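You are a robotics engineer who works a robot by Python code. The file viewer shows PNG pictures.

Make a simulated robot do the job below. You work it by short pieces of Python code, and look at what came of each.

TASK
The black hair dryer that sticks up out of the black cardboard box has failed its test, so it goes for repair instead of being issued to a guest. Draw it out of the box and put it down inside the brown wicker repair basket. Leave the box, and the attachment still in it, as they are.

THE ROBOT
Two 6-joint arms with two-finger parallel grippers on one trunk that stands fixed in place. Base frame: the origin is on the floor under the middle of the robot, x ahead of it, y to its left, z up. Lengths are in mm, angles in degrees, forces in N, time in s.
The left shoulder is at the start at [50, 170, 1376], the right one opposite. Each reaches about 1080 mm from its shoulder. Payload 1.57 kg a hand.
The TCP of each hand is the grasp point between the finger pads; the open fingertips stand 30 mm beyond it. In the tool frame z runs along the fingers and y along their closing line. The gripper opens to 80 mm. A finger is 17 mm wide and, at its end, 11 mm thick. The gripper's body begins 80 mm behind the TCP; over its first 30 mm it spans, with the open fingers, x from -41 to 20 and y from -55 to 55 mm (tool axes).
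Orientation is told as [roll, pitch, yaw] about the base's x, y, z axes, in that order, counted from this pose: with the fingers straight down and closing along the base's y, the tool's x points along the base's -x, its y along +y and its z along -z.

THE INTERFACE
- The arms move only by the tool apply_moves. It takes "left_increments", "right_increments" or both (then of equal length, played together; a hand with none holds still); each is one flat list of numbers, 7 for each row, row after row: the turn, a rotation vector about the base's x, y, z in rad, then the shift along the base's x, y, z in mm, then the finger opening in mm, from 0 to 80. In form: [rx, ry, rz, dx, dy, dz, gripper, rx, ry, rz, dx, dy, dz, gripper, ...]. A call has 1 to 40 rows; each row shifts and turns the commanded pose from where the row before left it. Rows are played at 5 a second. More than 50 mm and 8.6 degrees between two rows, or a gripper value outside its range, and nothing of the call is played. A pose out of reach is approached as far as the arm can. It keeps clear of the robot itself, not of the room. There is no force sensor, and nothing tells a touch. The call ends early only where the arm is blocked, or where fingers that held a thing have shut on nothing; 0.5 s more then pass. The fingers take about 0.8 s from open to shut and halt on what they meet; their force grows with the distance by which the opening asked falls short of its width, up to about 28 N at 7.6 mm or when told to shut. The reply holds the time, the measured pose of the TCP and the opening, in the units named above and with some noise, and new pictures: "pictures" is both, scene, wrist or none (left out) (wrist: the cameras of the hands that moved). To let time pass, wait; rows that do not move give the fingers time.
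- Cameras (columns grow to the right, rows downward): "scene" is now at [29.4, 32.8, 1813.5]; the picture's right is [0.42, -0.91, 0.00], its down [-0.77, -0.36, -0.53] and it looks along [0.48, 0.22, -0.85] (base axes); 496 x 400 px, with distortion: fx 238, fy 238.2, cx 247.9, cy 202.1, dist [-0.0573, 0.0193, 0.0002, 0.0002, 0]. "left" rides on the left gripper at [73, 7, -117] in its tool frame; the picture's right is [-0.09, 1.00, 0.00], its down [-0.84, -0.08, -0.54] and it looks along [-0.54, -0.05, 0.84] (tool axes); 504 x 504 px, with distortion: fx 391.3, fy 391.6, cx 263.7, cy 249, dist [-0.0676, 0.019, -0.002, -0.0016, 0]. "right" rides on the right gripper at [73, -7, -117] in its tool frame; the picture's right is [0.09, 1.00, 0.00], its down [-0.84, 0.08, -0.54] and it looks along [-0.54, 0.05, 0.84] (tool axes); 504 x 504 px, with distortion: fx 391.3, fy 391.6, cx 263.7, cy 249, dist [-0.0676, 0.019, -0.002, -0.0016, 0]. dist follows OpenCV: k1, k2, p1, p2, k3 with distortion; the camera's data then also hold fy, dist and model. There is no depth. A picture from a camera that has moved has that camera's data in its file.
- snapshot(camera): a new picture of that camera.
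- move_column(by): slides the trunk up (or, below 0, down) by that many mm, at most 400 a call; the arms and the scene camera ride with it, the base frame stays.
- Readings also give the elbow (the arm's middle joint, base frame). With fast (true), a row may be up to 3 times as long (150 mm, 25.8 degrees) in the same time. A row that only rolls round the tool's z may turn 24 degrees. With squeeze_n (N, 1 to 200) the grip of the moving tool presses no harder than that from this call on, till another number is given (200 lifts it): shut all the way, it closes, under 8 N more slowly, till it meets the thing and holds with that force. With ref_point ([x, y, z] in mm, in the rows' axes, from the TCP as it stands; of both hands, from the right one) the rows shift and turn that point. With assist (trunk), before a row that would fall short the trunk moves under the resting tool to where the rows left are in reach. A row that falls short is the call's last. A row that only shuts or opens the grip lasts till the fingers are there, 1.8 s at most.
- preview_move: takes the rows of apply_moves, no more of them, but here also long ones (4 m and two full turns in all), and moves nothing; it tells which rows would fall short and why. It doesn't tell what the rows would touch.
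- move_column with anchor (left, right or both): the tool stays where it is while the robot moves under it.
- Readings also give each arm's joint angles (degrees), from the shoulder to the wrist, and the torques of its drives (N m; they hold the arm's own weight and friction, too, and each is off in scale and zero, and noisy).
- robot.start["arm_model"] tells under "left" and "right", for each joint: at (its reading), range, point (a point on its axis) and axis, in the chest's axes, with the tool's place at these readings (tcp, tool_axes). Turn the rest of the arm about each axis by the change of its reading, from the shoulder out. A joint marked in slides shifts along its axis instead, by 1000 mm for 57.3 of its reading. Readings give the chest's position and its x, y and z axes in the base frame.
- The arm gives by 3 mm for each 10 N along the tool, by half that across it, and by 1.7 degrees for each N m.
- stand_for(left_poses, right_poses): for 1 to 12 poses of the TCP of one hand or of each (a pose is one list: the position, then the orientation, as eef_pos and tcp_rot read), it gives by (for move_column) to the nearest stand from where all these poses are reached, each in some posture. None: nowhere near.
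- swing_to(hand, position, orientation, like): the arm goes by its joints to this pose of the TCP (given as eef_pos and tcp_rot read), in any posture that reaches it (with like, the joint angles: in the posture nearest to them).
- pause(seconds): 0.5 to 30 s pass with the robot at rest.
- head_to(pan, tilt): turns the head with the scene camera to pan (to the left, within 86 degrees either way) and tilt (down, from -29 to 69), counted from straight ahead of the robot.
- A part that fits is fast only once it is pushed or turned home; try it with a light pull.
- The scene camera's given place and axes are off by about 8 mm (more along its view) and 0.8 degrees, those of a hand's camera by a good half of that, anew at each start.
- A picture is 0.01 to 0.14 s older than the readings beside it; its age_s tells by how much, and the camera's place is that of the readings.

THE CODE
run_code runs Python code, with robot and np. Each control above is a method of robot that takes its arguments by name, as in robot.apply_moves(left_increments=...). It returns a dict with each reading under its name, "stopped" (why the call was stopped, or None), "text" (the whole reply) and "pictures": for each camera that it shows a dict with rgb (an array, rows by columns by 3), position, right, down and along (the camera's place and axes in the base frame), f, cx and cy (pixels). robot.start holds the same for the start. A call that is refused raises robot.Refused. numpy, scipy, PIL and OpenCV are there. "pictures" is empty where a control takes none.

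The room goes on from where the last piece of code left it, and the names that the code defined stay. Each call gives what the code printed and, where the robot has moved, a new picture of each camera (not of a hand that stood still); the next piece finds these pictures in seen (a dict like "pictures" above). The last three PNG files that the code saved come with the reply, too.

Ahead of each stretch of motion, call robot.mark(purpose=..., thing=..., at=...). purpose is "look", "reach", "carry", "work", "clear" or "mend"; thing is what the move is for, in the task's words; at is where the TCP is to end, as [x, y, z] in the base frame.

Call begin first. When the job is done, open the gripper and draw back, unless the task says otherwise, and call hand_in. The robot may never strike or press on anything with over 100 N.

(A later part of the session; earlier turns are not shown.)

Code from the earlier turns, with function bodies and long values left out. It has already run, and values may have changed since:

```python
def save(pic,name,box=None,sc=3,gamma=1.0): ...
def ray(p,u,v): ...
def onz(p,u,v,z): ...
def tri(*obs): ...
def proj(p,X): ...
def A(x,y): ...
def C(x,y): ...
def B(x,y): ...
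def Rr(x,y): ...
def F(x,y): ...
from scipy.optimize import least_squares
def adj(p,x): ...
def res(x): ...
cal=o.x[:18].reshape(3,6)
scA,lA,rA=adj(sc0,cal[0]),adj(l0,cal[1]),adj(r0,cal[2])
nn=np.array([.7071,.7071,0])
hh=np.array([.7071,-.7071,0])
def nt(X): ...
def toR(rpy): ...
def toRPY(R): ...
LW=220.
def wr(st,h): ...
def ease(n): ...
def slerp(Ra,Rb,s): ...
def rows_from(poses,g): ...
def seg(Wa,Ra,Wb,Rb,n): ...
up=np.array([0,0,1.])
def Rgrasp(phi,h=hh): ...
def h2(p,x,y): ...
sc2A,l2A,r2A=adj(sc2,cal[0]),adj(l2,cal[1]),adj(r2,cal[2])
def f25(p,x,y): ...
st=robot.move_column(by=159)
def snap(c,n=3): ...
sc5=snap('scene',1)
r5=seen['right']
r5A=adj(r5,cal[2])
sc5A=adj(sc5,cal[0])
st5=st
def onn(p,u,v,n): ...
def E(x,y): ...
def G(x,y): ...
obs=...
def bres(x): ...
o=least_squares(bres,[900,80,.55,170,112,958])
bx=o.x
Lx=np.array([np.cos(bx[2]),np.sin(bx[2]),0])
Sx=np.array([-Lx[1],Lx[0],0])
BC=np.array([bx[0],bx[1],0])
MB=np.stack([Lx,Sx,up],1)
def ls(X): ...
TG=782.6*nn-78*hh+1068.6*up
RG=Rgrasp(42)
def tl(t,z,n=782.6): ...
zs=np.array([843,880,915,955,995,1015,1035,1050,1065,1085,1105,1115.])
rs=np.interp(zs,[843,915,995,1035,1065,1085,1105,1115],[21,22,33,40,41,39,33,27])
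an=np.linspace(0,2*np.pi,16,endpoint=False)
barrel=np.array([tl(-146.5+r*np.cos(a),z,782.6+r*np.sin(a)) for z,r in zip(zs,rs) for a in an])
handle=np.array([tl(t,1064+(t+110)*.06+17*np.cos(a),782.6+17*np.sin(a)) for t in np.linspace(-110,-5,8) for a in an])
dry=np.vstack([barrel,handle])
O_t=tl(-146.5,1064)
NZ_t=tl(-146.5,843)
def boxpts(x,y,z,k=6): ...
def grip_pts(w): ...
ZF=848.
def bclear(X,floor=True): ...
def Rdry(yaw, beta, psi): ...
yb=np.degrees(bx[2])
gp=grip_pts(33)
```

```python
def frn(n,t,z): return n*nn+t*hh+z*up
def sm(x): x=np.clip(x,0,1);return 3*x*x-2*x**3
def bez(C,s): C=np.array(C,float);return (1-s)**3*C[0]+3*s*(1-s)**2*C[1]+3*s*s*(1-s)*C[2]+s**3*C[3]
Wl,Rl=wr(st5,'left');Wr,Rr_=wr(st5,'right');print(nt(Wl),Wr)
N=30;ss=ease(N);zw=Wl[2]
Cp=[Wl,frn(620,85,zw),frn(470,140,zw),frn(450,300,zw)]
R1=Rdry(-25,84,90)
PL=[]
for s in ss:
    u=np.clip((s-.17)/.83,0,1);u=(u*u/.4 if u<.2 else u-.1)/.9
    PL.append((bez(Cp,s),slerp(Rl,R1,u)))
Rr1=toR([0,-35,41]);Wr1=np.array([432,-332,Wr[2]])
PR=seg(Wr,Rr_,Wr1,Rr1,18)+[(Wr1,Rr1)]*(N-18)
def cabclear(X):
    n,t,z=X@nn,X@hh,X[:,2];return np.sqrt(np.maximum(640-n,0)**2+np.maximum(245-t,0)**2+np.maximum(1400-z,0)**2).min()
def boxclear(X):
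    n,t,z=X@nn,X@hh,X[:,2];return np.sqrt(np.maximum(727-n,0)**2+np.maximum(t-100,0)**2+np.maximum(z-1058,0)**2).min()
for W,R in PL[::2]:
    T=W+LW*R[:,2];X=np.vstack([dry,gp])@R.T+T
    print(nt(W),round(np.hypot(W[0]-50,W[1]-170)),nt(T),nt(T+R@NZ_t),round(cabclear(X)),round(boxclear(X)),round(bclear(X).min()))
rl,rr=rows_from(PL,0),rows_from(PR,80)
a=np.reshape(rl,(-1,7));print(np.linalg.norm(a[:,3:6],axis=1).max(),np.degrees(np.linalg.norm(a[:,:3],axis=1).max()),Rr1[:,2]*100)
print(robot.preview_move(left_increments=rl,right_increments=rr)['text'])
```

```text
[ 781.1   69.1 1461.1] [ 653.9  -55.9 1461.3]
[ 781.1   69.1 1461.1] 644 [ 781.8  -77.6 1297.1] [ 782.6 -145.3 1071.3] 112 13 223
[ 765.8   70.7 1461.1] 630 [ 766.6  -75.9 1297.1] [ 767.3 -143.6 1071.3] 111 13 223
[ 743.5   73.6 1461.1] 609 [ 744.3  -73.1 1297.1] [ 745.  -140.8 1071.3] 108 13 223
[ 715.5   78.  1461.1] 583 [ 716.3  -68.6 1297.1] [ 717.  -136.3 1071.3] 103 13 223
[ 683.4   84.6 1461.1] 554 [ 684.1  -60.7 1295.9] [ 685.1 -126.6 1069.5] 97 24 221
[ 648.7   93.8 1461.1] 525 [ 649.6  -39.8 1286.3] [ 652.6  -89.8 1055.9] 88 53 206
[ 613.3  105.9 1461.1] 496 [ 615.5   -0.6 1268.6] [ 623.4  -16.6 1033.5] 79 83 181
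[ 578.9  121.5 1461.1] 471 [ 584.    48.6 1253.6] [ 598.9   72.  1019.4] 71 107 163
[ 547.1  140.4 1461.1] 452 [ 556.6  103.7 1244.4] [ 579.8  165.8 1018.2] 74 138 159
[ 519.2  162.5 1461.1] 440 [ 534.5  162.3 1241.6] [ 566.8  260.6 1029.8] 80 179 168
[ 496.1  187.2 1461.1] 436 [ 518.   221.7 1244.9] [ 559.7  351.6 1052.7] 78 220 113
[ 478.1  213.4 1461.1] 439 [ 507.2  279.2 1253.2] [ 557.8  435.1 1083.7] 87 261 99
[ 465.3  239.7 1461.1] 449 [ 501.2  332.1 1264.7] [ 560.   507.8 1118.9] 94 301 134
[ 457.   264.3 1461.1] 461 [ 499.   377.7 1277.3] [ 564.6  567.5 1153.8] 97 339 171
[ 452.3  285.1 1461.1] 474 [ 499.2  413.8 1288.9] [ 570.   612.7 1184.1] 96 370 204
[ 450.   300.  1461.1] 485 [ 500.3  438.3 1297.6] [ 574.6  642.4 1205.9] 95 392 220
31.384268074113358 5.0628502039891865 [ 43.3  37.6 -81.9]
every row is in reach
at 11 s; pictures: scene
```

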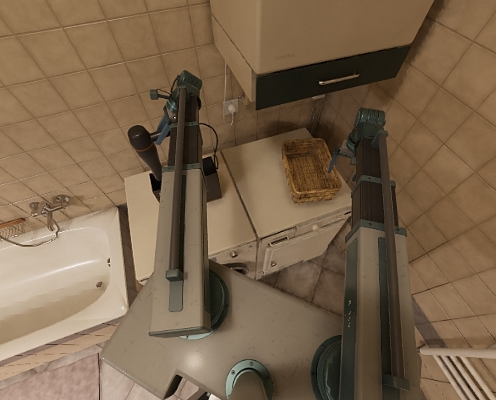

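```python
Tend=PL[-1][0]+LW*R1[:,2]
robot.mark(purpose='carry',thing='black hair dryer',at=[845,30,955])
st=robot.apply_moves(left_increments=rl,right_increments=rr,pictures='both')
print(st['text']);p6=st['pictures']
sc6=snap('scene',1);r6=snap('right',1);l6=snap('left',1)
save(np.hstack([p6['scene']['rgb'][30:230,230:430],sc6['rgb'][30:230,230:430]]),'a.png',None,3.5,0.7);save(r6,'b.png',None,2,0.7)
```

```text
clock: 14.4
left_eef_pos: [460.3, 332.7, 1247.6]
left_tcp_rot: [3.9, 12.1, -37.4]
left_width: 0.0
left_joint angles: [15.9, 0.0, 2.0, 1.1, -12.0, -94.1, -54.1]
left_joint torques: [-0.14, -0.05, 0.4, 0.21, -0.16, 0.02, 0.04]
left_elbow: [389.0, 269.8, 1461.3]
right_eef_pos: [541.2, -235.5, 1275.3]
right_tcp_rot: [1.2, -32.2, 37.1]
right_width: 80.2
right_joint angles: [19.1, 0.0, 0.2, 1.2, 28.1, -73.8, -60.6]
right_joint torques: [-0.58, 0.06, 0.48, 0.25, 0.38, 0.28, 0.04]
right_elbow: [356.7, -277.2, 1462.0]
left joints allow a turn about the tool's z of: [110.0, -220.0]
right joints allow a turn about the tool's z of: [230.0, -110.0]
trunk travel left (down, up): [-968.0, 2.0]
chest position: [0.1, -1.4, 1462.8]
chest axes: [[1.0, 0.0001, -0.0007], [-0.0001, 1.0, 0.0002], [0.0007, -0.0002, 1.0]]
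head pan, tilt: [24.8, 57.8]
stopped in row 16 (left hand): the held thing left the tool; the commanded pose is now the measured one
at 16 s; pictures: scene, right, left, a.png, b.png
```

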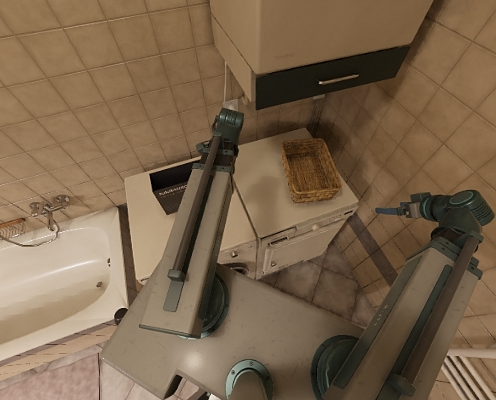

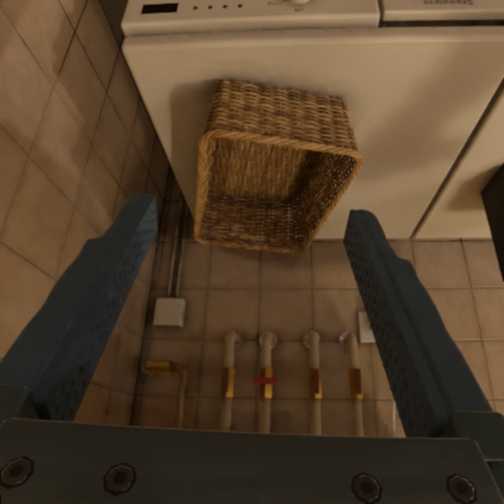

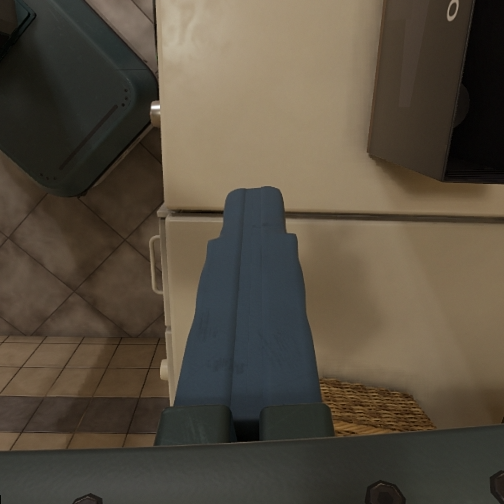

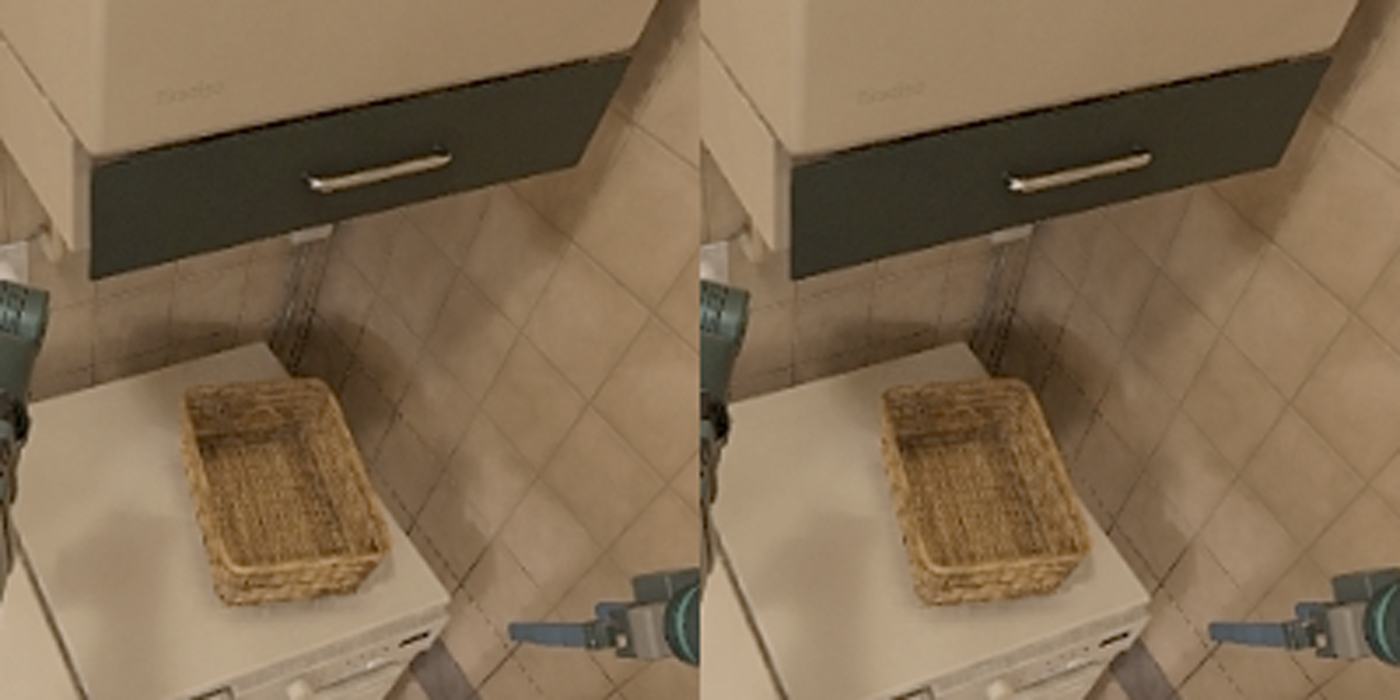

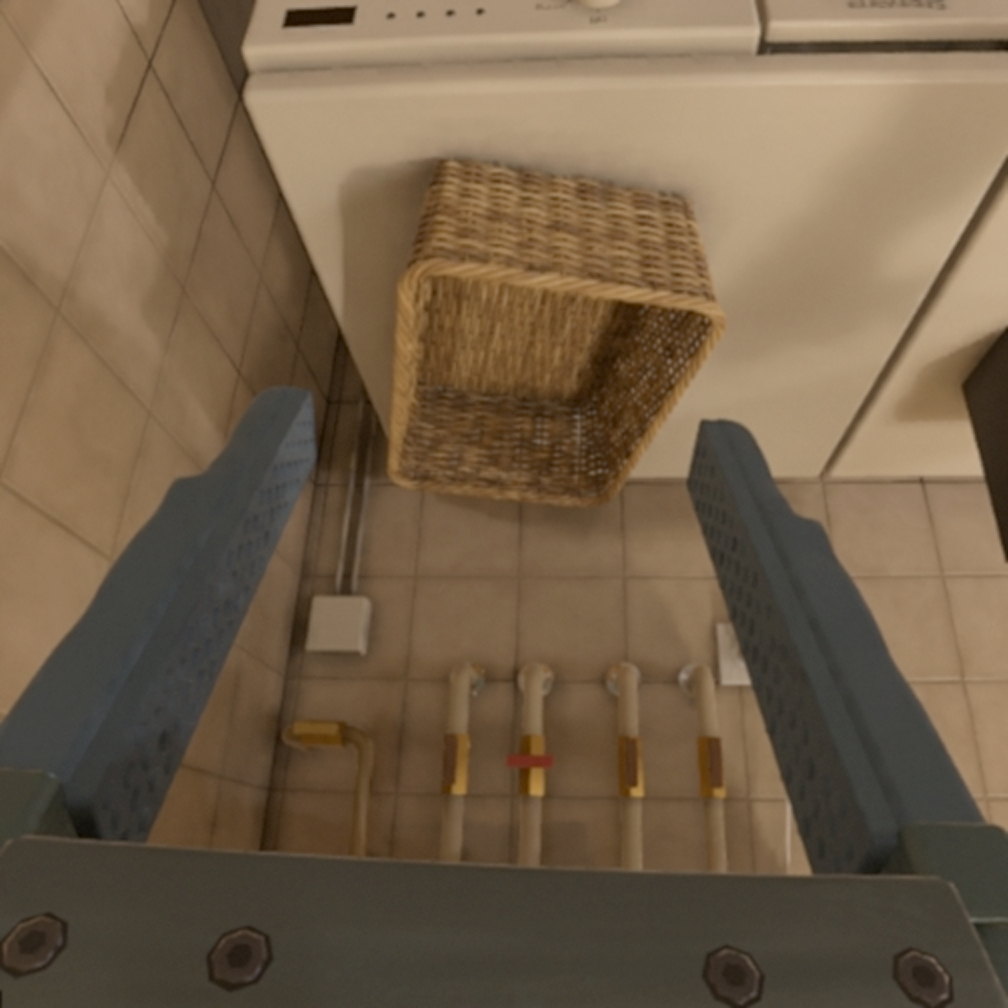

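```python
sc7=snap('scene',4);l7=snap('left',2)
save(np.hstack([sc5['rgb'][250:370,80:180],p6['scene']['rgb'][250:370,80:180],sc7['rgb'][250:370,80:180]]),'a.png',None,5,0.7)
save(sc7,'b.png',None,2.5,0.7);save(l7,'c.png',None,2,0.6)
sc7A=adj(sc7,cal[0])
for z in(40,200,400,850):print(z,onz(sc7A,121,315,z),nt(onz(sc7A,121,315,z)))
```

```text
40 [-195.   949.7   40. ] [ 533.7 -809.4   40. ]
200 [-176.3  870.8  200. ] [ 491.1 -740.4  200. ]
400 [-152.8  772.1  400. ] [ 437.9 -654.   400. ]
850 [-100.1  550.   850. ] [ 318.2 -459.7  850. ]
at 17 s; pictures: a.png, b.png, c.png
```

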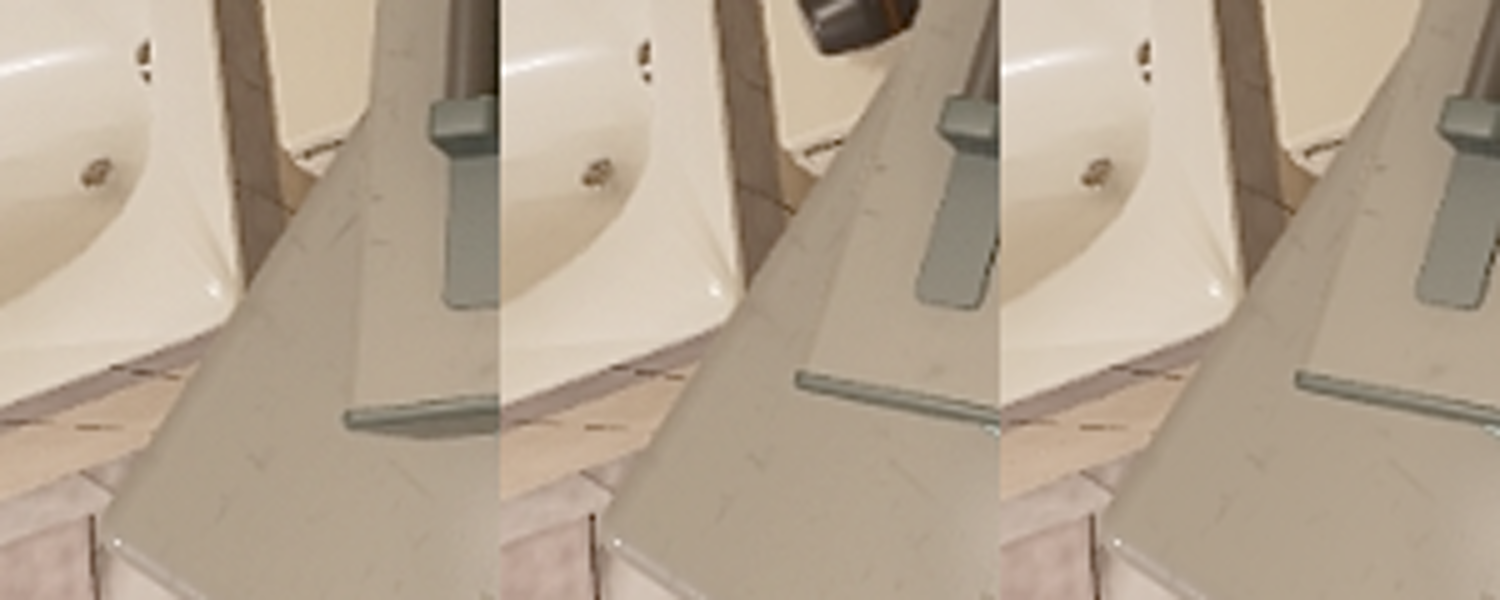

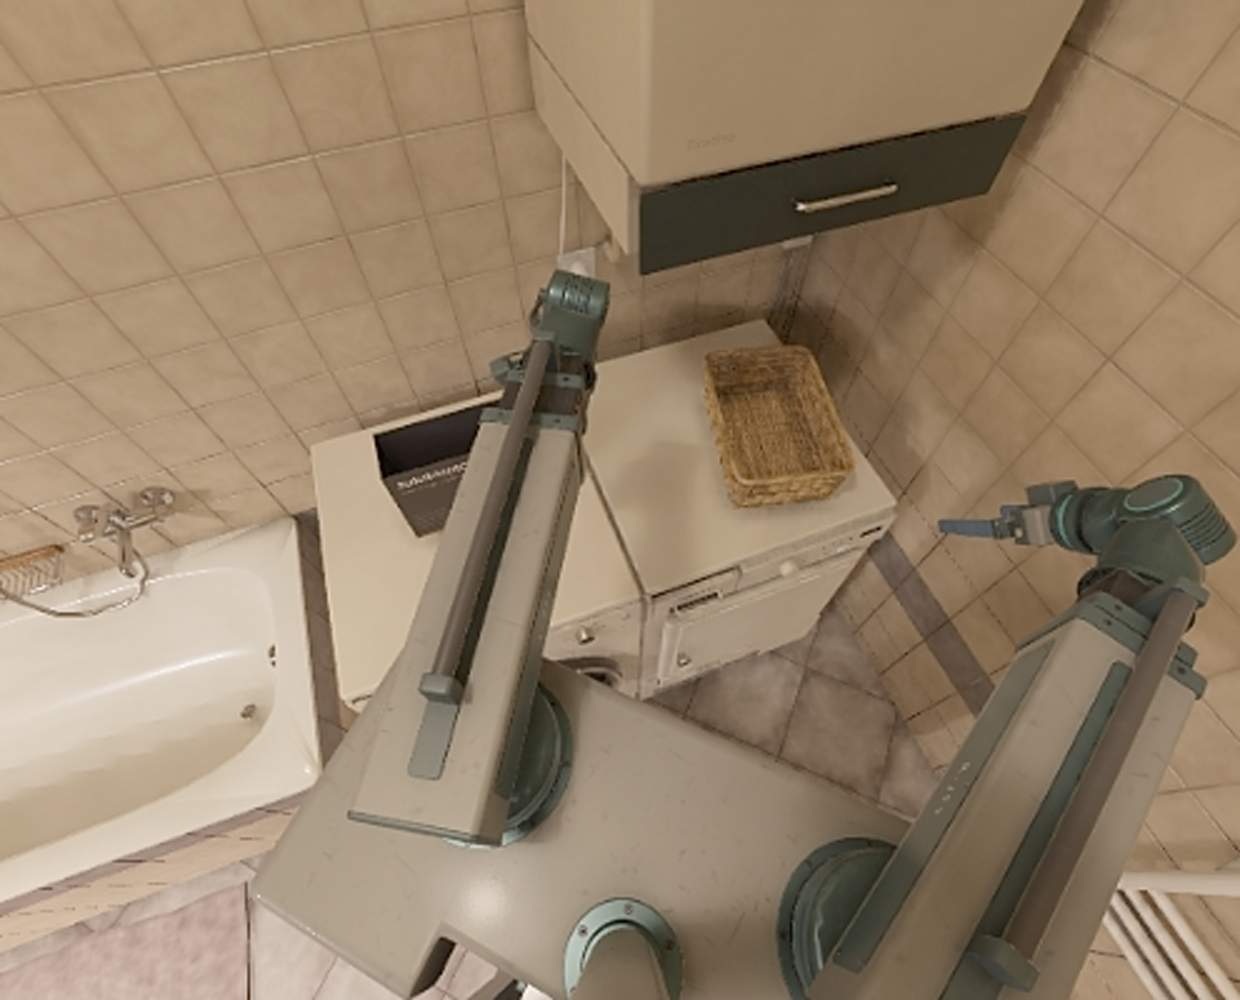

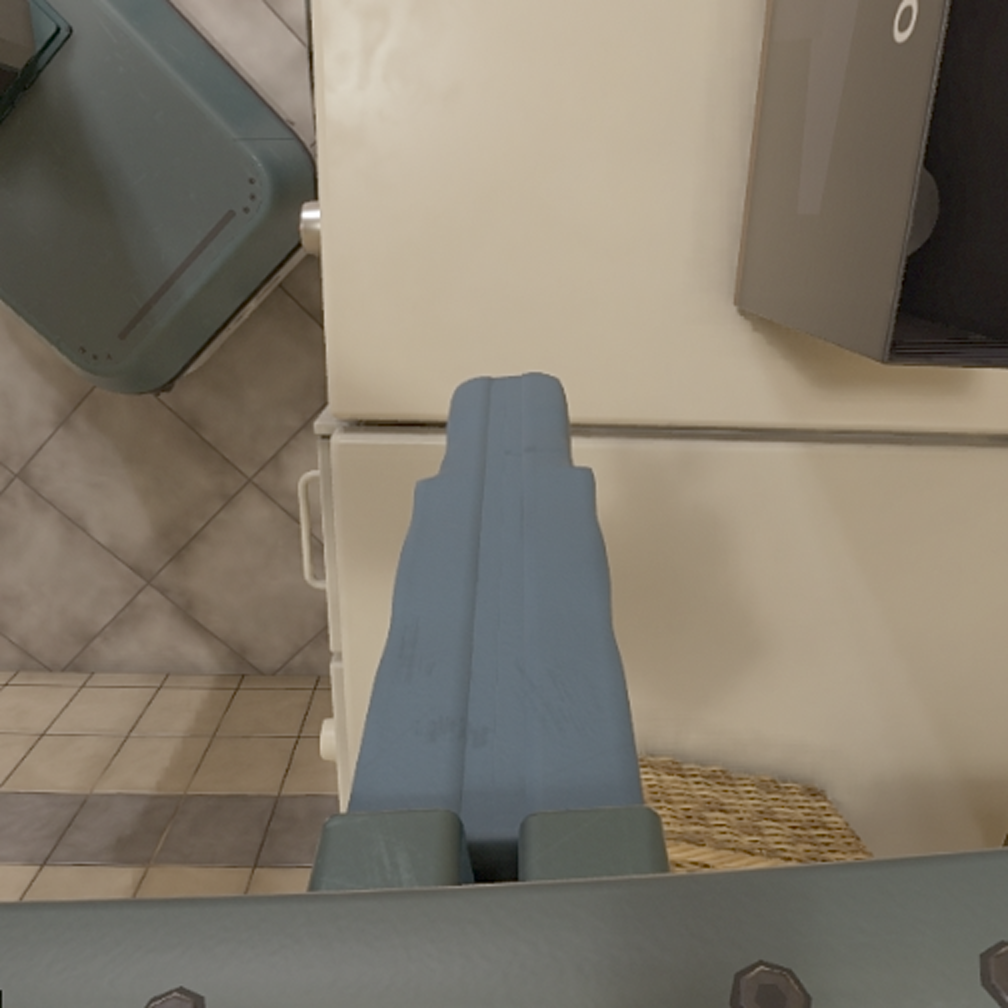

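```python
seq=[p6['scene'],sc6,seen['scene'],snap('scene',1)]
save(np.hstack([p['rgb'][200:400,70:200] for p in seq]),'a.png',None,3,0.7)
save(np.hstack([p6['left']['rgb'],l6['rgb'],snap('left',1)['rgb']]),'b.png',None,1,0.7)
l7A=adj(l7,cal[1])
print('box',nt(onz(*h2(l7A,888,362),1058)),nt(onz(*h2(l7A,735,305),843)),nt(onz(*f25(sc7A,383,477),1058)),nt(onz(*f25(sc7A,374,434),1058)))
for z in(200,300): print('base',[onz(*h2(l7A,*q),z) for q in[(315,185),(130,392),(160,0),(0,270),(72,30),(0,120)]])
```

```text
box [ 725.3   98.7 1058. ] [724.1 100.1 843. ] [ 726.3 -190.5 1058. ] [ 828.5 -192.  1058. ]
base [array([235.2, 209.5, 200. ]), array([ 236.2, -210.8,  200. ]), array([-58.1, 234.4, 200. ]), array([  -4.4, -201.6,  200. ]), array([-116.5,  123.6,  200. ]), array([-119. ,  -35.5,  200. ])]
base [array([251.3, 222.5, 300. ]), array([ 252.2, -162. ,  300. ]), array([-17. , 245.3, 300. ]), array([  32.1, -153.6,  300. ]), array([-70.4, 143.9, 300. ]), array([-72.7,  -1.6, 300. ])]
at 17 s; pictures: a.png, b.png
```

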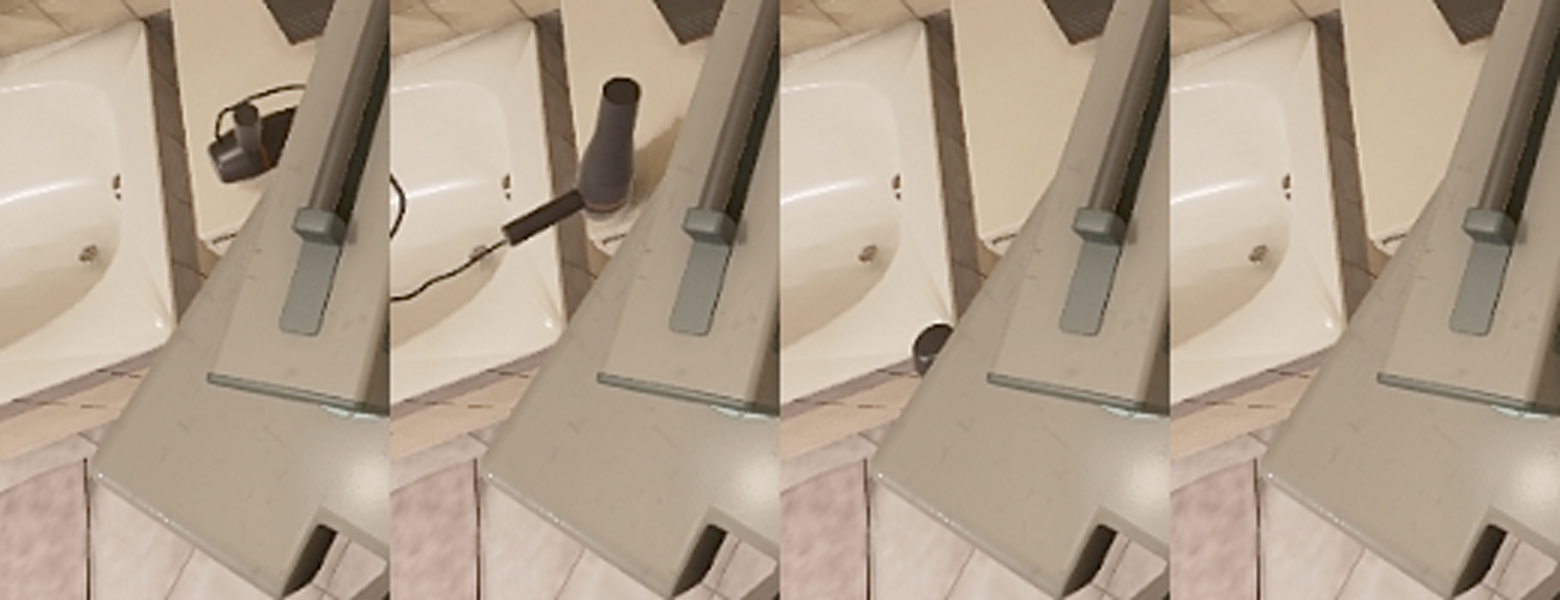

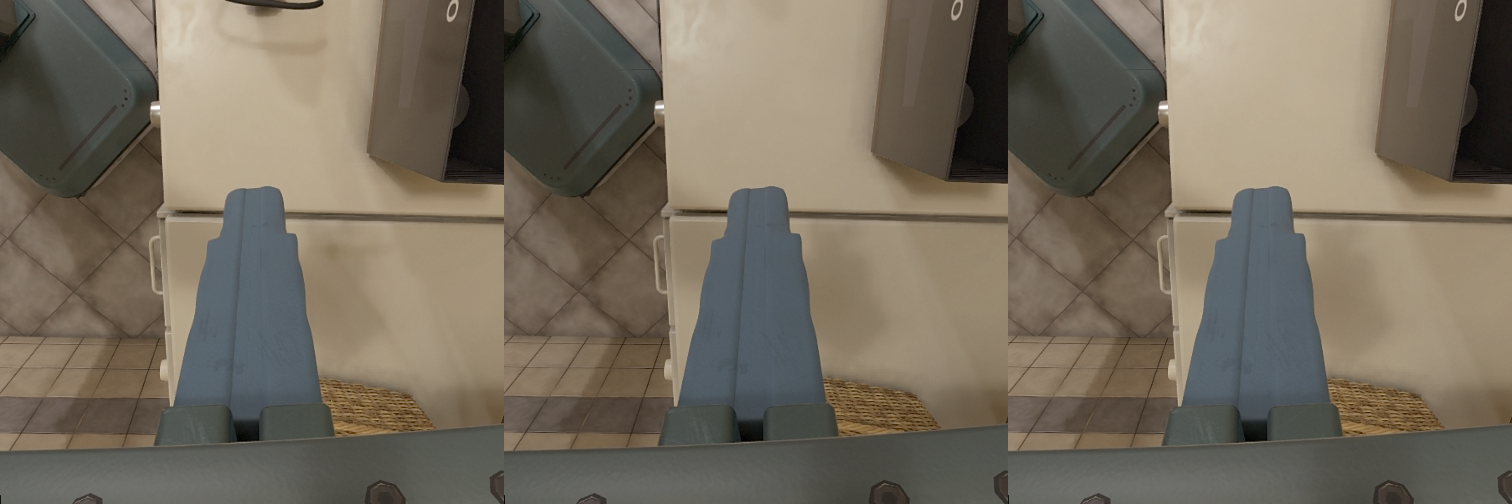

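```python
Wl,Rl=wr(st,'left')
def pol(W,sh=(50,170)): return np.degrees(np.arctan2(W[1]-sh[1],W[0]-sh[0])),np.hypot(W[0]-sh[0],W[1]-sh[1])
def unpol(a,r,z,sh=(50,170)): return np.array([sh[0]+r*np.cos(np.radians(a)),sh[1]+r*np.sin(np.radians(a)),z])
def pseg(Wa,Ra,Wb,Rb,n,sh=(50,170)):
    a0,r0_=pol(Wa,sh);a1,r1=pol(Wb,sh)
    return [(unpol(a0+(a1-a0)*s,r0_+(r1-r0_)*s,Wa[2],sh),slerp(Ra,Rb,s)) for s in ease(n)]
Rk=toR([0,25,0]);Wk=unpol(92,440,Wl[2])
P=pseg(Wl,Rl,Wk,Rk,19);rl=rows_from(P,80)
t=robot.preview_move(left_increments=rl)['text'];print(t)
if 'every row' in t:
    robot.mark(purpose='mend',thing='black hair dryer',at=[float(v) for v in Wk+LW*Rk[:,2]])
    st=robot.apply_moves(left_increments=rl,pictures='both');print(st['text'])
    l8=snap('left',1);save(l8,'a.png',None,2,0.7)
```

```text
every row is in reach
clock: 21.8
left_eef_pos: [-58.0, 612.3, 1262.4]
left_tcp_rot: [-0.2, 24.9, -0.1]
left_width: 79.6
left_joint angles: [92.0, 0.0, 1.6, 0.8, -24.9, -89.3, -91.9]
left_joint torques: [0.39, -0.04, -0.06, -0.21, -0.36, 0.09, -0.02]
left_elbow: [38.5, 510.9, 1462.5]
right_eef_pos: [542.0, -234.4, 1275.6]
right_tcp_rot: [1.1, -32.0, 37.1]
right_width: 80.2
right_joint angles: [19.1, 0.0, 0.2, 1.2, 28.0, -73.8, -60.5]
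right_joint torques: [0.02, 0.05, -0.06, 0.24, 0.45, 0.25, 0.0]
right_elbow: [356.7, -277.2, 1462.0]
left joints allow a turn about the tool's z of: [80.0, -260.0]
trunk travel left (down, up): [-968.0, 2.0]
chest position: [-0.8, 1.1, 1462.4]
chest axes: [[1.0, 0.0, -0.0003], [0.0, 1.0, -0.0005], [0.0003, 0.0005, 1.0]]
head pan, tilt: [24.8, 57.8]
at 22 s; pictures: scene, left, a.png
```

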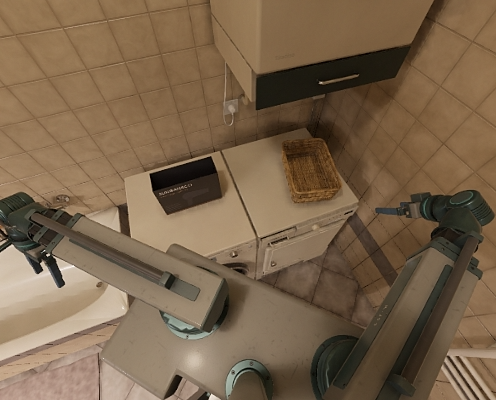

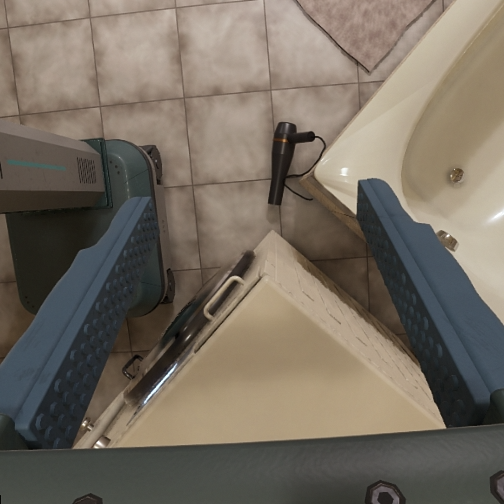

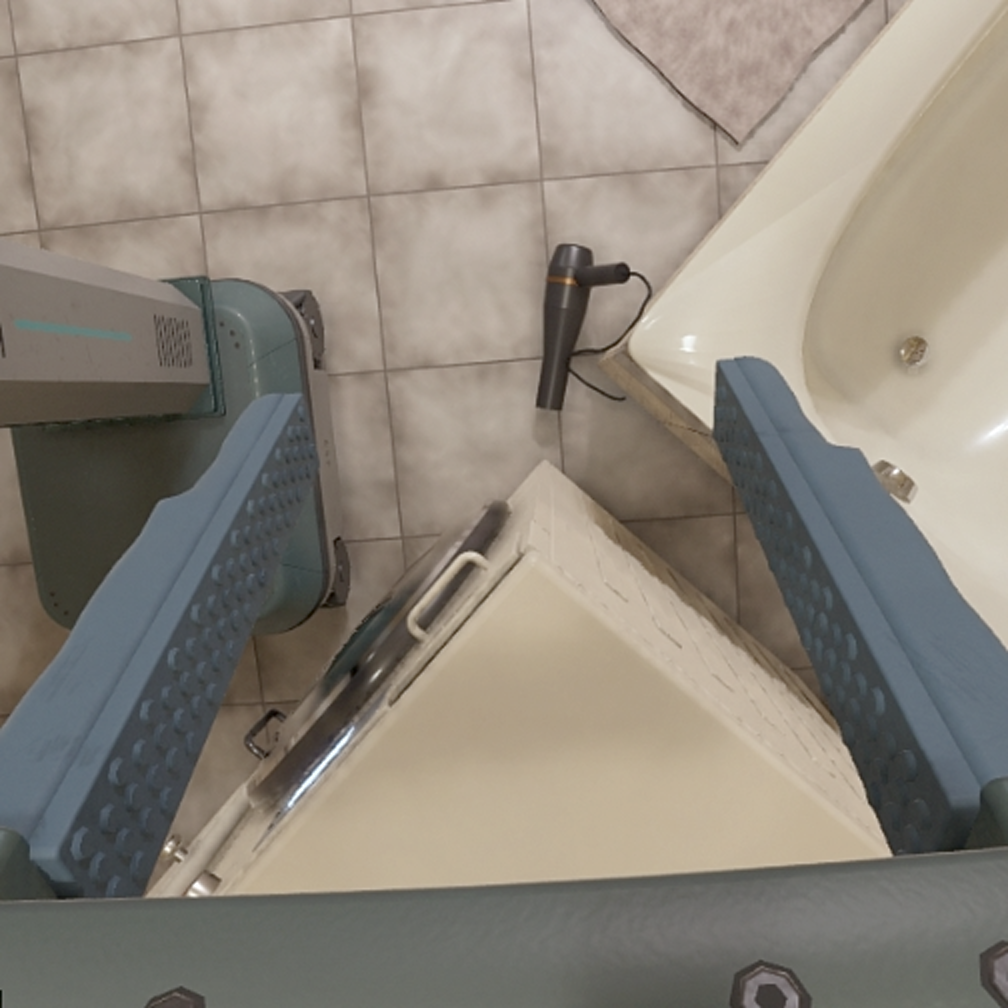

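```python
l8=snap('left',8);l8A=adj(l8,cal[1]);st8=st
save(l8,'a.png',(250,110,350,220),10,0.7)
for z in(20,41):print('barrel',[onz(*h2(l8A,*q),z) for q in[(572,244),(569,272),(549,409)]])
for z in(100,150,200,250):print(z,'handle end/lead',[onz(*h2(l8A,*q),z) for q in[(622,272),(649,288),(625,335),(575,355),(625,398)]])
print('tub corner',[onz(*h2(l8A,629,348),z) for z in(500,550,600)],onz(*h2(l8A,600,362),0))
print('washer',onz(*h2(l8A,546,460),0),onz(*h2(l8A,528,552),843))
for z in(100,200,250,270,275,280,300):
    print(z,robot.stand_for(left_poses=[[-60,750,z,0,0,0]])['text'])
```

```text
barrel [array([-314.1,  661.3,   20. ]), array([-268. ,  652.4,   20. ]), array([-38.1, 599.1,  20. ])]
barrel [array([-310.5,  660.6,   41. ]), array([-265. ,  651.9,   41. ]), array([-38.7, 599.5,  41. ])]
100 handle end/lead [array([-249.3,  735.6,  100. ]), array([-220.4,  777.1,  100. ]), array([-149.1,  733.2,  100. ]), array([-124. ,  649.8,  100. ]), array([-47.8, 726.1, 100. ])]
150 handle end/lead [array([-242.5,  731.1,  150. ]), array([-214.7,  771. ,  150. ]), array([-146.2,  728.8,  150. ]), array([-122. ,  648.6,  150. ]), array([-48.7, 722. , 150. ])]
200 handle end/lead [array([-235.7,  726.6,  200. ]), array([-209. ,  764.9,  200. ]), array([-143.3,  724.4,  200. ]), array([-120. ,  647.4,  200. ]), array([-49.7, 717.8, 200. ])]
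250 handle end/lead [array([-228.9,  722.1,  250. ]), array([-203.4,  758.8,  250. ]), array([-140.3,  720. ,  250. ]), array([-118.1,  646.3,  250. ]), array([-50.7, 713.7, 250. ])]
tub corner [array([-110.9,  701.6,  500. ]), array([-108.7,  697. ,  550. ]), array([-106.6,  692.4,  600. ])] [-112.1  694.9    0. ]
washer [ 52.4 586.1   0. ] [ 42.2 587.8 843. ]
100 by: None
200 by: None
250 by: None
270 by: None
275 by: None
280 by: None
300 by: None
at 22 s; pictures: scene, a.png
```

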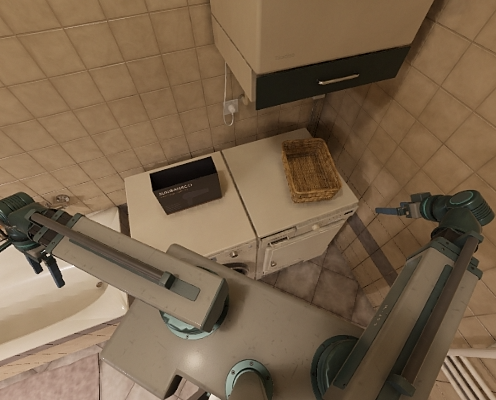

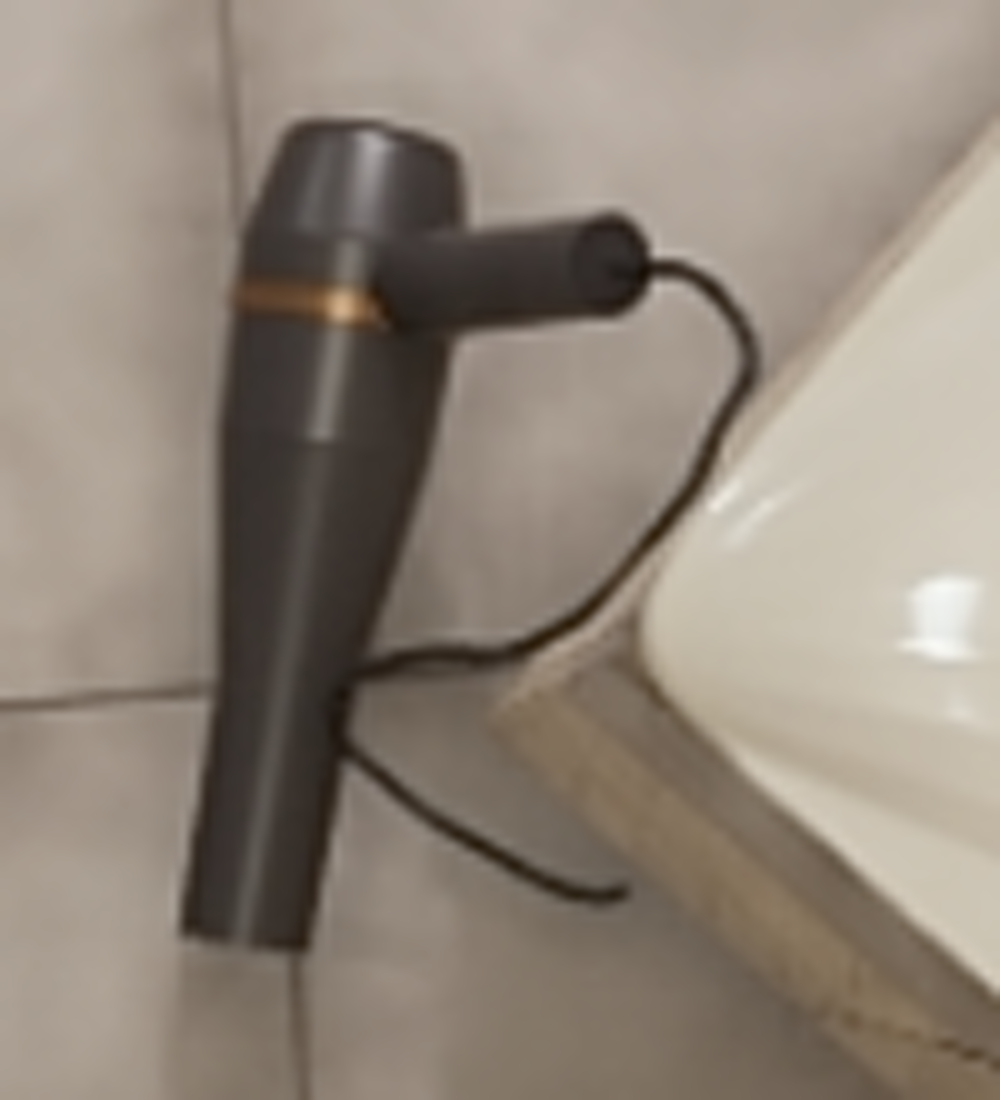

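```python
X,e=tri(h2(l8A,629,348),f25(sc7A,318,778));print('tub corner',X,e)
for z in(280,300,400,500,600,700,800,900):
    print(z,robot.stand_for(left_poses=[[-70,610,z,0,0,0]])['text'],end='; ')
Wl,Rl=wr(st,'left')
Rk=toR([0,25,14]);Wk=unpol(105.5,415,Wl[2])
P=pseg(Wl,Rl,Wk,Rk,5);rl=rows_from(P,80)
t=robot.preview_move(left_increments=rl)['text'];print(t)
if 'every row' in t:
    robot.mark(purpose='mend',thing='black hair dryer',at=[float(v) for v in Wk+LW*Rk[:,2]])
    st=robot.apply_moves(left_increments=rl,pictures='both');print(st['text'])
    l9=snap('left',8);l9A=adj(l9,cal[1]);save(l9,'a.png',None,2,0.7)
    c=proj(l9A,[[-175,690,100]])[0].round().astype(int);print(c);b9=(c[0]-50,c[1]-55,c[0]+50,c[1]+55)
    save(l9,'b.png',b9,10,0.7)
```

```text
tub corner [-109.7  700.5  512. ] [0.7, 0.7]
280 by: None; 300 by: None; 400 by: None; 500 by: None; 600 by: None; 700 by: None; 800 by: None; 900 by: None; every row is in reach
clock: 23.4
left_eef_pos: [-152.0, 546.2, 1263.4]
left_tcp_rot: [0.2, 25.1, 14.1]
left_width: 79.6
left_joint angles: [105.5, 0.0, 0.6, 0.1, -25.1, -89.2, -91.4]
left_joint torques: [0.48, -0.05, 0.31, 0.16, -0.35, 0.04, -0.03]
left_elbow: [-32.7, 470.8, 1462.0]
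right_eef_pos: [541.9, -234.5, 1275.6]
right_tcp_rot: [1.1, -32.1, 36.9]
right_width: 80.2
right_joint angles: [19.1, 0.0, 0.2, 1.2, 28.0, -73.8, -60.5]
right_joint torques: [-0.02, 0.09, -0.09, 0.2, 0.46, 0.25, 0.0]
right_elbow: [356.7, -277.2, 1462.0]
left joints allow a turn about the tool's z of: [80.0, -260.0]
trunk travel left (down, up): [-968.0, 2.0]
chest position: [-0.9, 1.0, 1462.4]
chest axes: [[1.0, 0.0, -0.0002], [0.0, 1.0, -0.0004], [0.0002, 0.0004, 1.0]]
head pan, tilt: [24.8, 57.8]
[320 199]
at 23 s; pictures: scene, left, a.png, b.png
```

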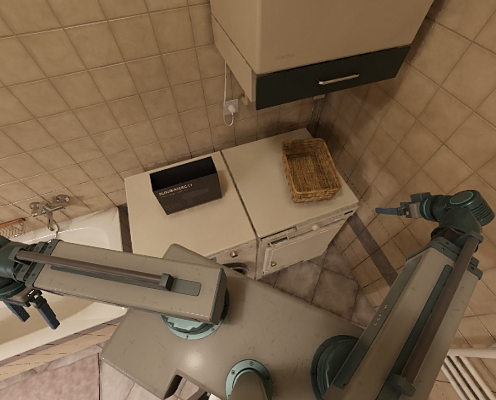

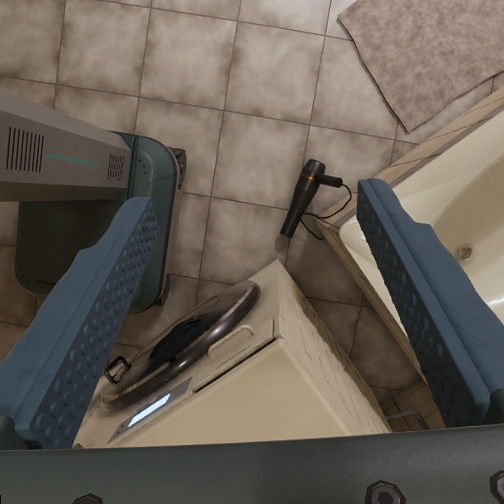

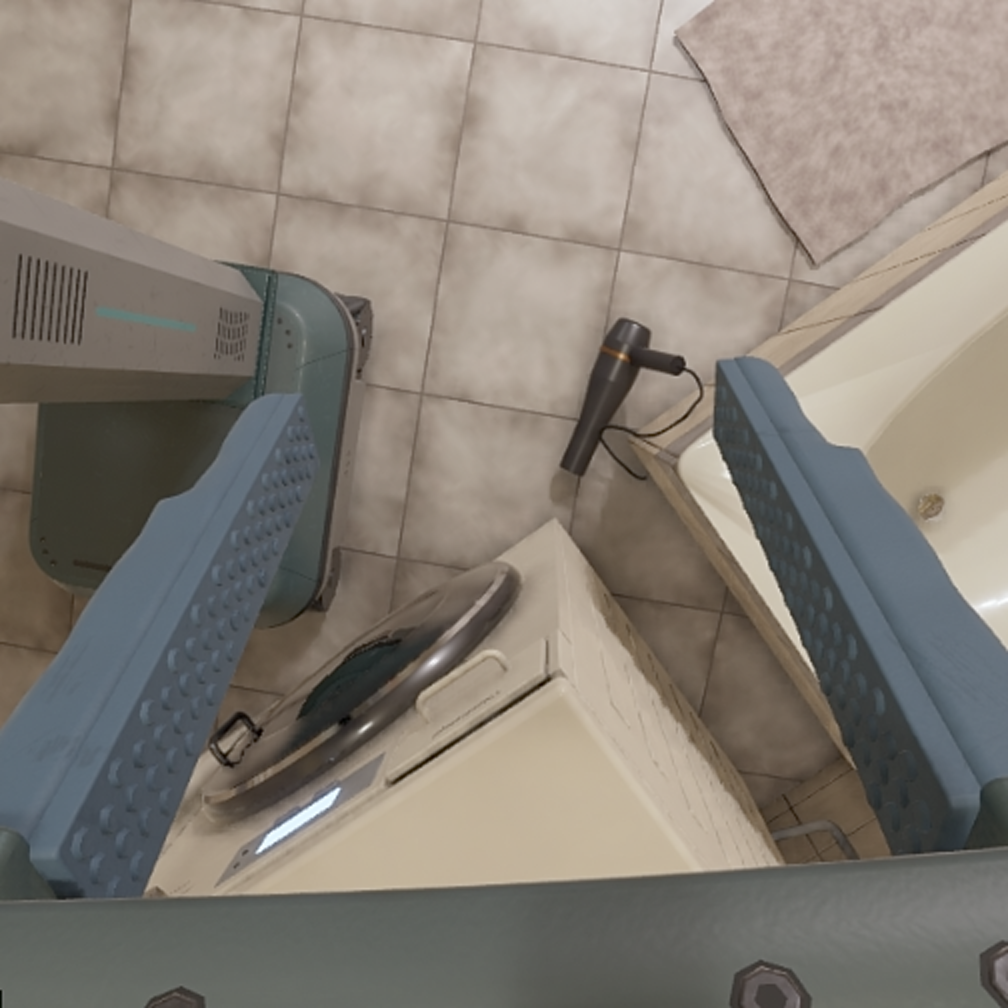

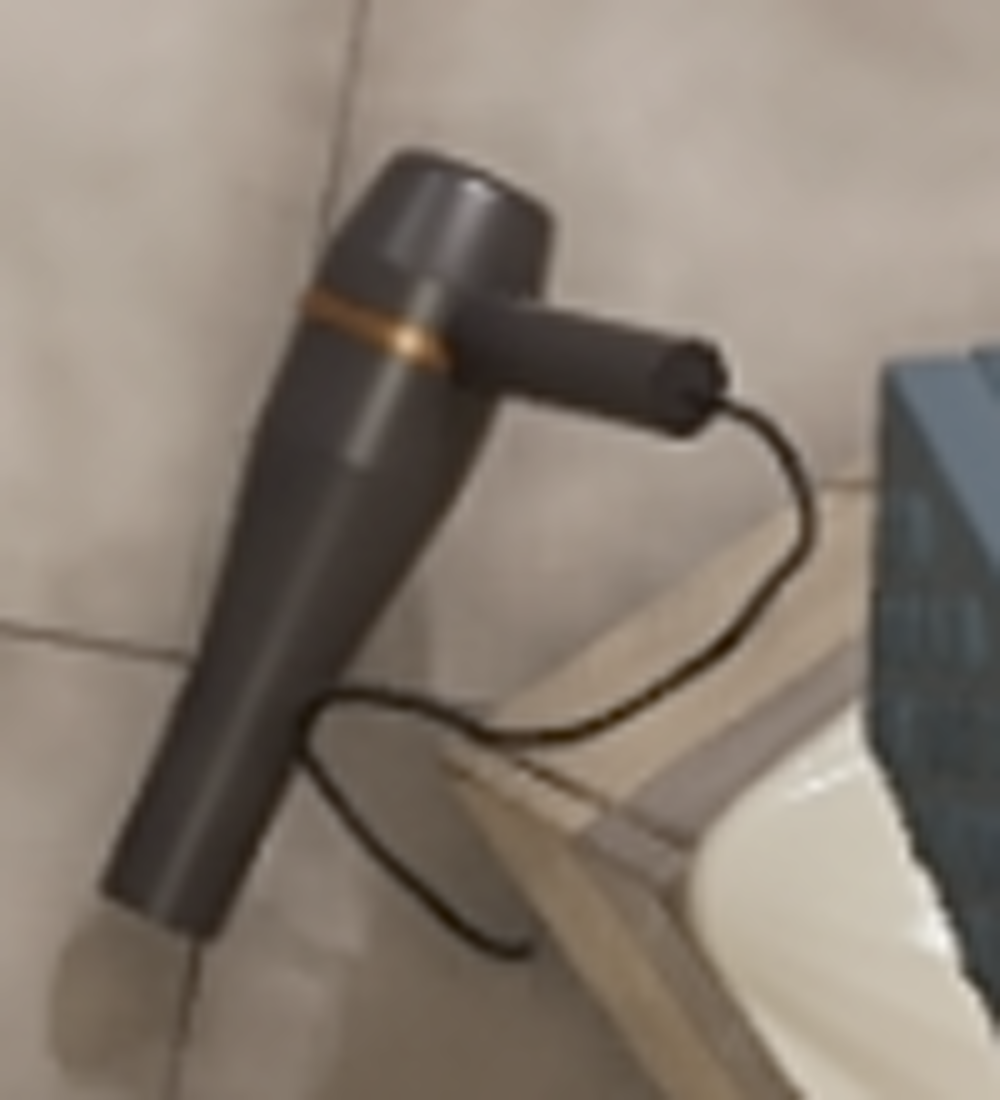

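```python
fl=[((543,180),(620,250)),((368,196),(449,220)),((200,213),(278,194)),((718,166),(791,280)),((353,14),(475,42)),((181,35),(302,15)),((384,370),(423,393)),((402,538),(397,558)),((736,514),(723,611))]
def res2(x):
    c=adj(l9A,x);r=list(x/[.3,.3,.3,1.5,1.5,1.5])
    for a,b in fl: r+=list((proj(c,onz(*h2(l8A,*a),0))[0]-h2(c,*b)[1:])/.5)
    return r
o=least_squares(res2,np.zeros(6));l9B=adj(l9A,o.x);print(o.x,o.cost)
def z8(x,y): return (l8A,250+(x+.5)/10-.5,110+(y+.5)/10-.5)
def z9(x,y): return (l9B,b9[0]+(x+.5)/10-.5,b9[1]+(y+.5)/10-.5)
print('handle end',tri(z8(608,264),z9(688,387)),'nozzle',tri(z8(243,942),z9(155,915)),'lead tip',tri(z8(628,888),z9(530,948)))
c8=np.array([(650,268),(690,274),(728,303),(750,350),(745,390),(720,440),(695,495),(640,555),(580,615),(520,650),(480,657),(420,657),(370,672),(342,700),(342,740),(400,795),(480,848),(560,890),(600,897),(628,888)],float)
c9=np.array([(720,405),(765,422),(795,465),(810,520),(798,562),(765,602),(730,645),(660,690),(590,728),(530,738),(480,732),(430,707),(370,693),(325,703),(303,740),(320,785),(380,858),(440,910),(490,948),(530,950)],float)
d9=np.vstack([np.linspace(a,b,15,endpoint=False) for a,b in zip(c9[:-1],c9[1:])])
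for i,q in enumerate(c8):
    cand=[tri(z8(*q),z9(*p)) for p in d9[max(0,15*(i-2)):15*(i+3)]]
    X,e=min(cand,key=lambda c:c[1][0])
    dist=min(np.linalg.norm(X-unpol(107,r,494)) for r in range(400,500,10))
    print(X,e[0],'from nearest wrist place',round(dist))
for z in(291.5,341.5,541.5,841.5,1141.5):
    print(z,robot.stand_for(left_poses=[[-60,600,z,0,0,0]])['text'],end='; ')
```

```text
[ 0.3 -0.   0.1 -0.1 -0.1 -1.7] 10.55999755974904
handle end (array([-240.1,  728.6,  163.1]), [0.1, 0.1]) nozzle (array([-39.7, 597.2,  34.6]), [1.1, 1.1]) lead tip (array([-46.3, 733.8,  -3.3]), [1.5, 1.5])
[-233.7  738.2  194.6] 0.0 from nearest wrist place 345
[-227.1  746.8  223.8] 0.0 from nearest wrist place 320
[-220.5  759.6  200.4] 0.6 from nearest wrist place 342
[-206.7  765.8  199.3] 0.0 from nearest wrist place 340
[-191.8  759.5  232.7] 0.0 from nearest wrist place 304
[-177.7  750.7  239.1] 0.2 from nearest wrist place 291
[-162.8  742.5  235.3] 0.1 from nearest wrist place 287
[-147.4  725.9  232.7] 0.1 from nearest wrist place 281
[-132.3  708.2  219.2] 0.1 from nearest wrist place 286
[-125.3  692.2  177. ] 0.1 from nearest wrist place 323
[-125.   680.7  164. ] 0.2 from nearest wrist place 334
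[-128.5  663.8  118.2] 0.2 from nearest wrist place 378
[-126.4  647.9   82.6] 0.2 from nearest wrist place 413
[-118.7  638.4   70.3] 0.2 from nearest wrist place 424
[-106.   637.5   45.6] 0.0 from nearest wrist place 449
[-85.2 653.8 115.8] 0.0 from nearest wrist place 379
[-66.  680.1  79.9] 0.1 from nearest wrist place 417
[-49.1 708.6  34.1] 0.0 from nearest wrist place 467
[-44.8 724.    6.8] 0.2 from nearest wrist place 497
[-46.  733.1  -0.5] 2.1 from nearest wrist place 506
291.5 by: None; 341.5 by: None; 541.5 by: -700.0; 841.5 by: -400.0; 1141.5 by: -100.0;
at 23 s; pictures: scene
```

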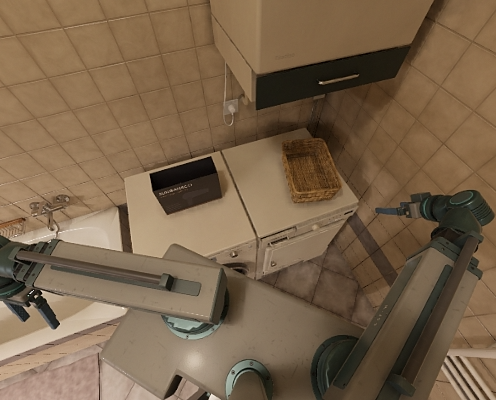

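```python
import time
for by in(-750,-800,-850,-900,-950,-968):
    print(by,robot.stand_for(left_poses=[[-60,600,1241.5+by,0,0,0]])['text'],'|',robot.preview_move(left_increments=[0,0,0,0,0,by,80])['text'][80:220])
robot.mark(purpose='look',thing='black hair dryer',at=[float(v) for v in st['left_eef_pos']])
s_=robot.head_to(pan=-60,tilt=50);sc10=s_['pictures']['scene'];save(sc10,'a.png',None,2.5,0.7)
```

```text
-750 by: None | shoulder); short by 748.0 mm and 0.0 degrees; the last pose is in reach with the trunk moved by -750.0 mm; with assist the robot looks for a
-800 by: -800.0 | shoulder); short by 798.0 mm and 0.0 degrees; the last pose is in reach with the trunk moved by -800.0 mm; with assist the robot looks for a
-850 by: None | shoulder); short by 848.0 mm and 0.0 degrees; no clear posture reaches the last pose from here; with assist the robot looks for a place from
-900 by: None | shoulder); short by 898.0 mm and 0.0 degrees; no clear posture reaches the last pose from here; with assist the robot looks for a place from
-950 by: None | shoulder); short by 948.0 mm and 0.0 degrees; no clear posture reaches the last pose from here; with assist the robot looks for a place from
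-968 by: None | shoulder); short by 966.0 mm and 0.0 degrees; no clear posture reaches the last pose from here; with assist the robot looks for a place from
at 25 s; pictures: scene, a.png
```

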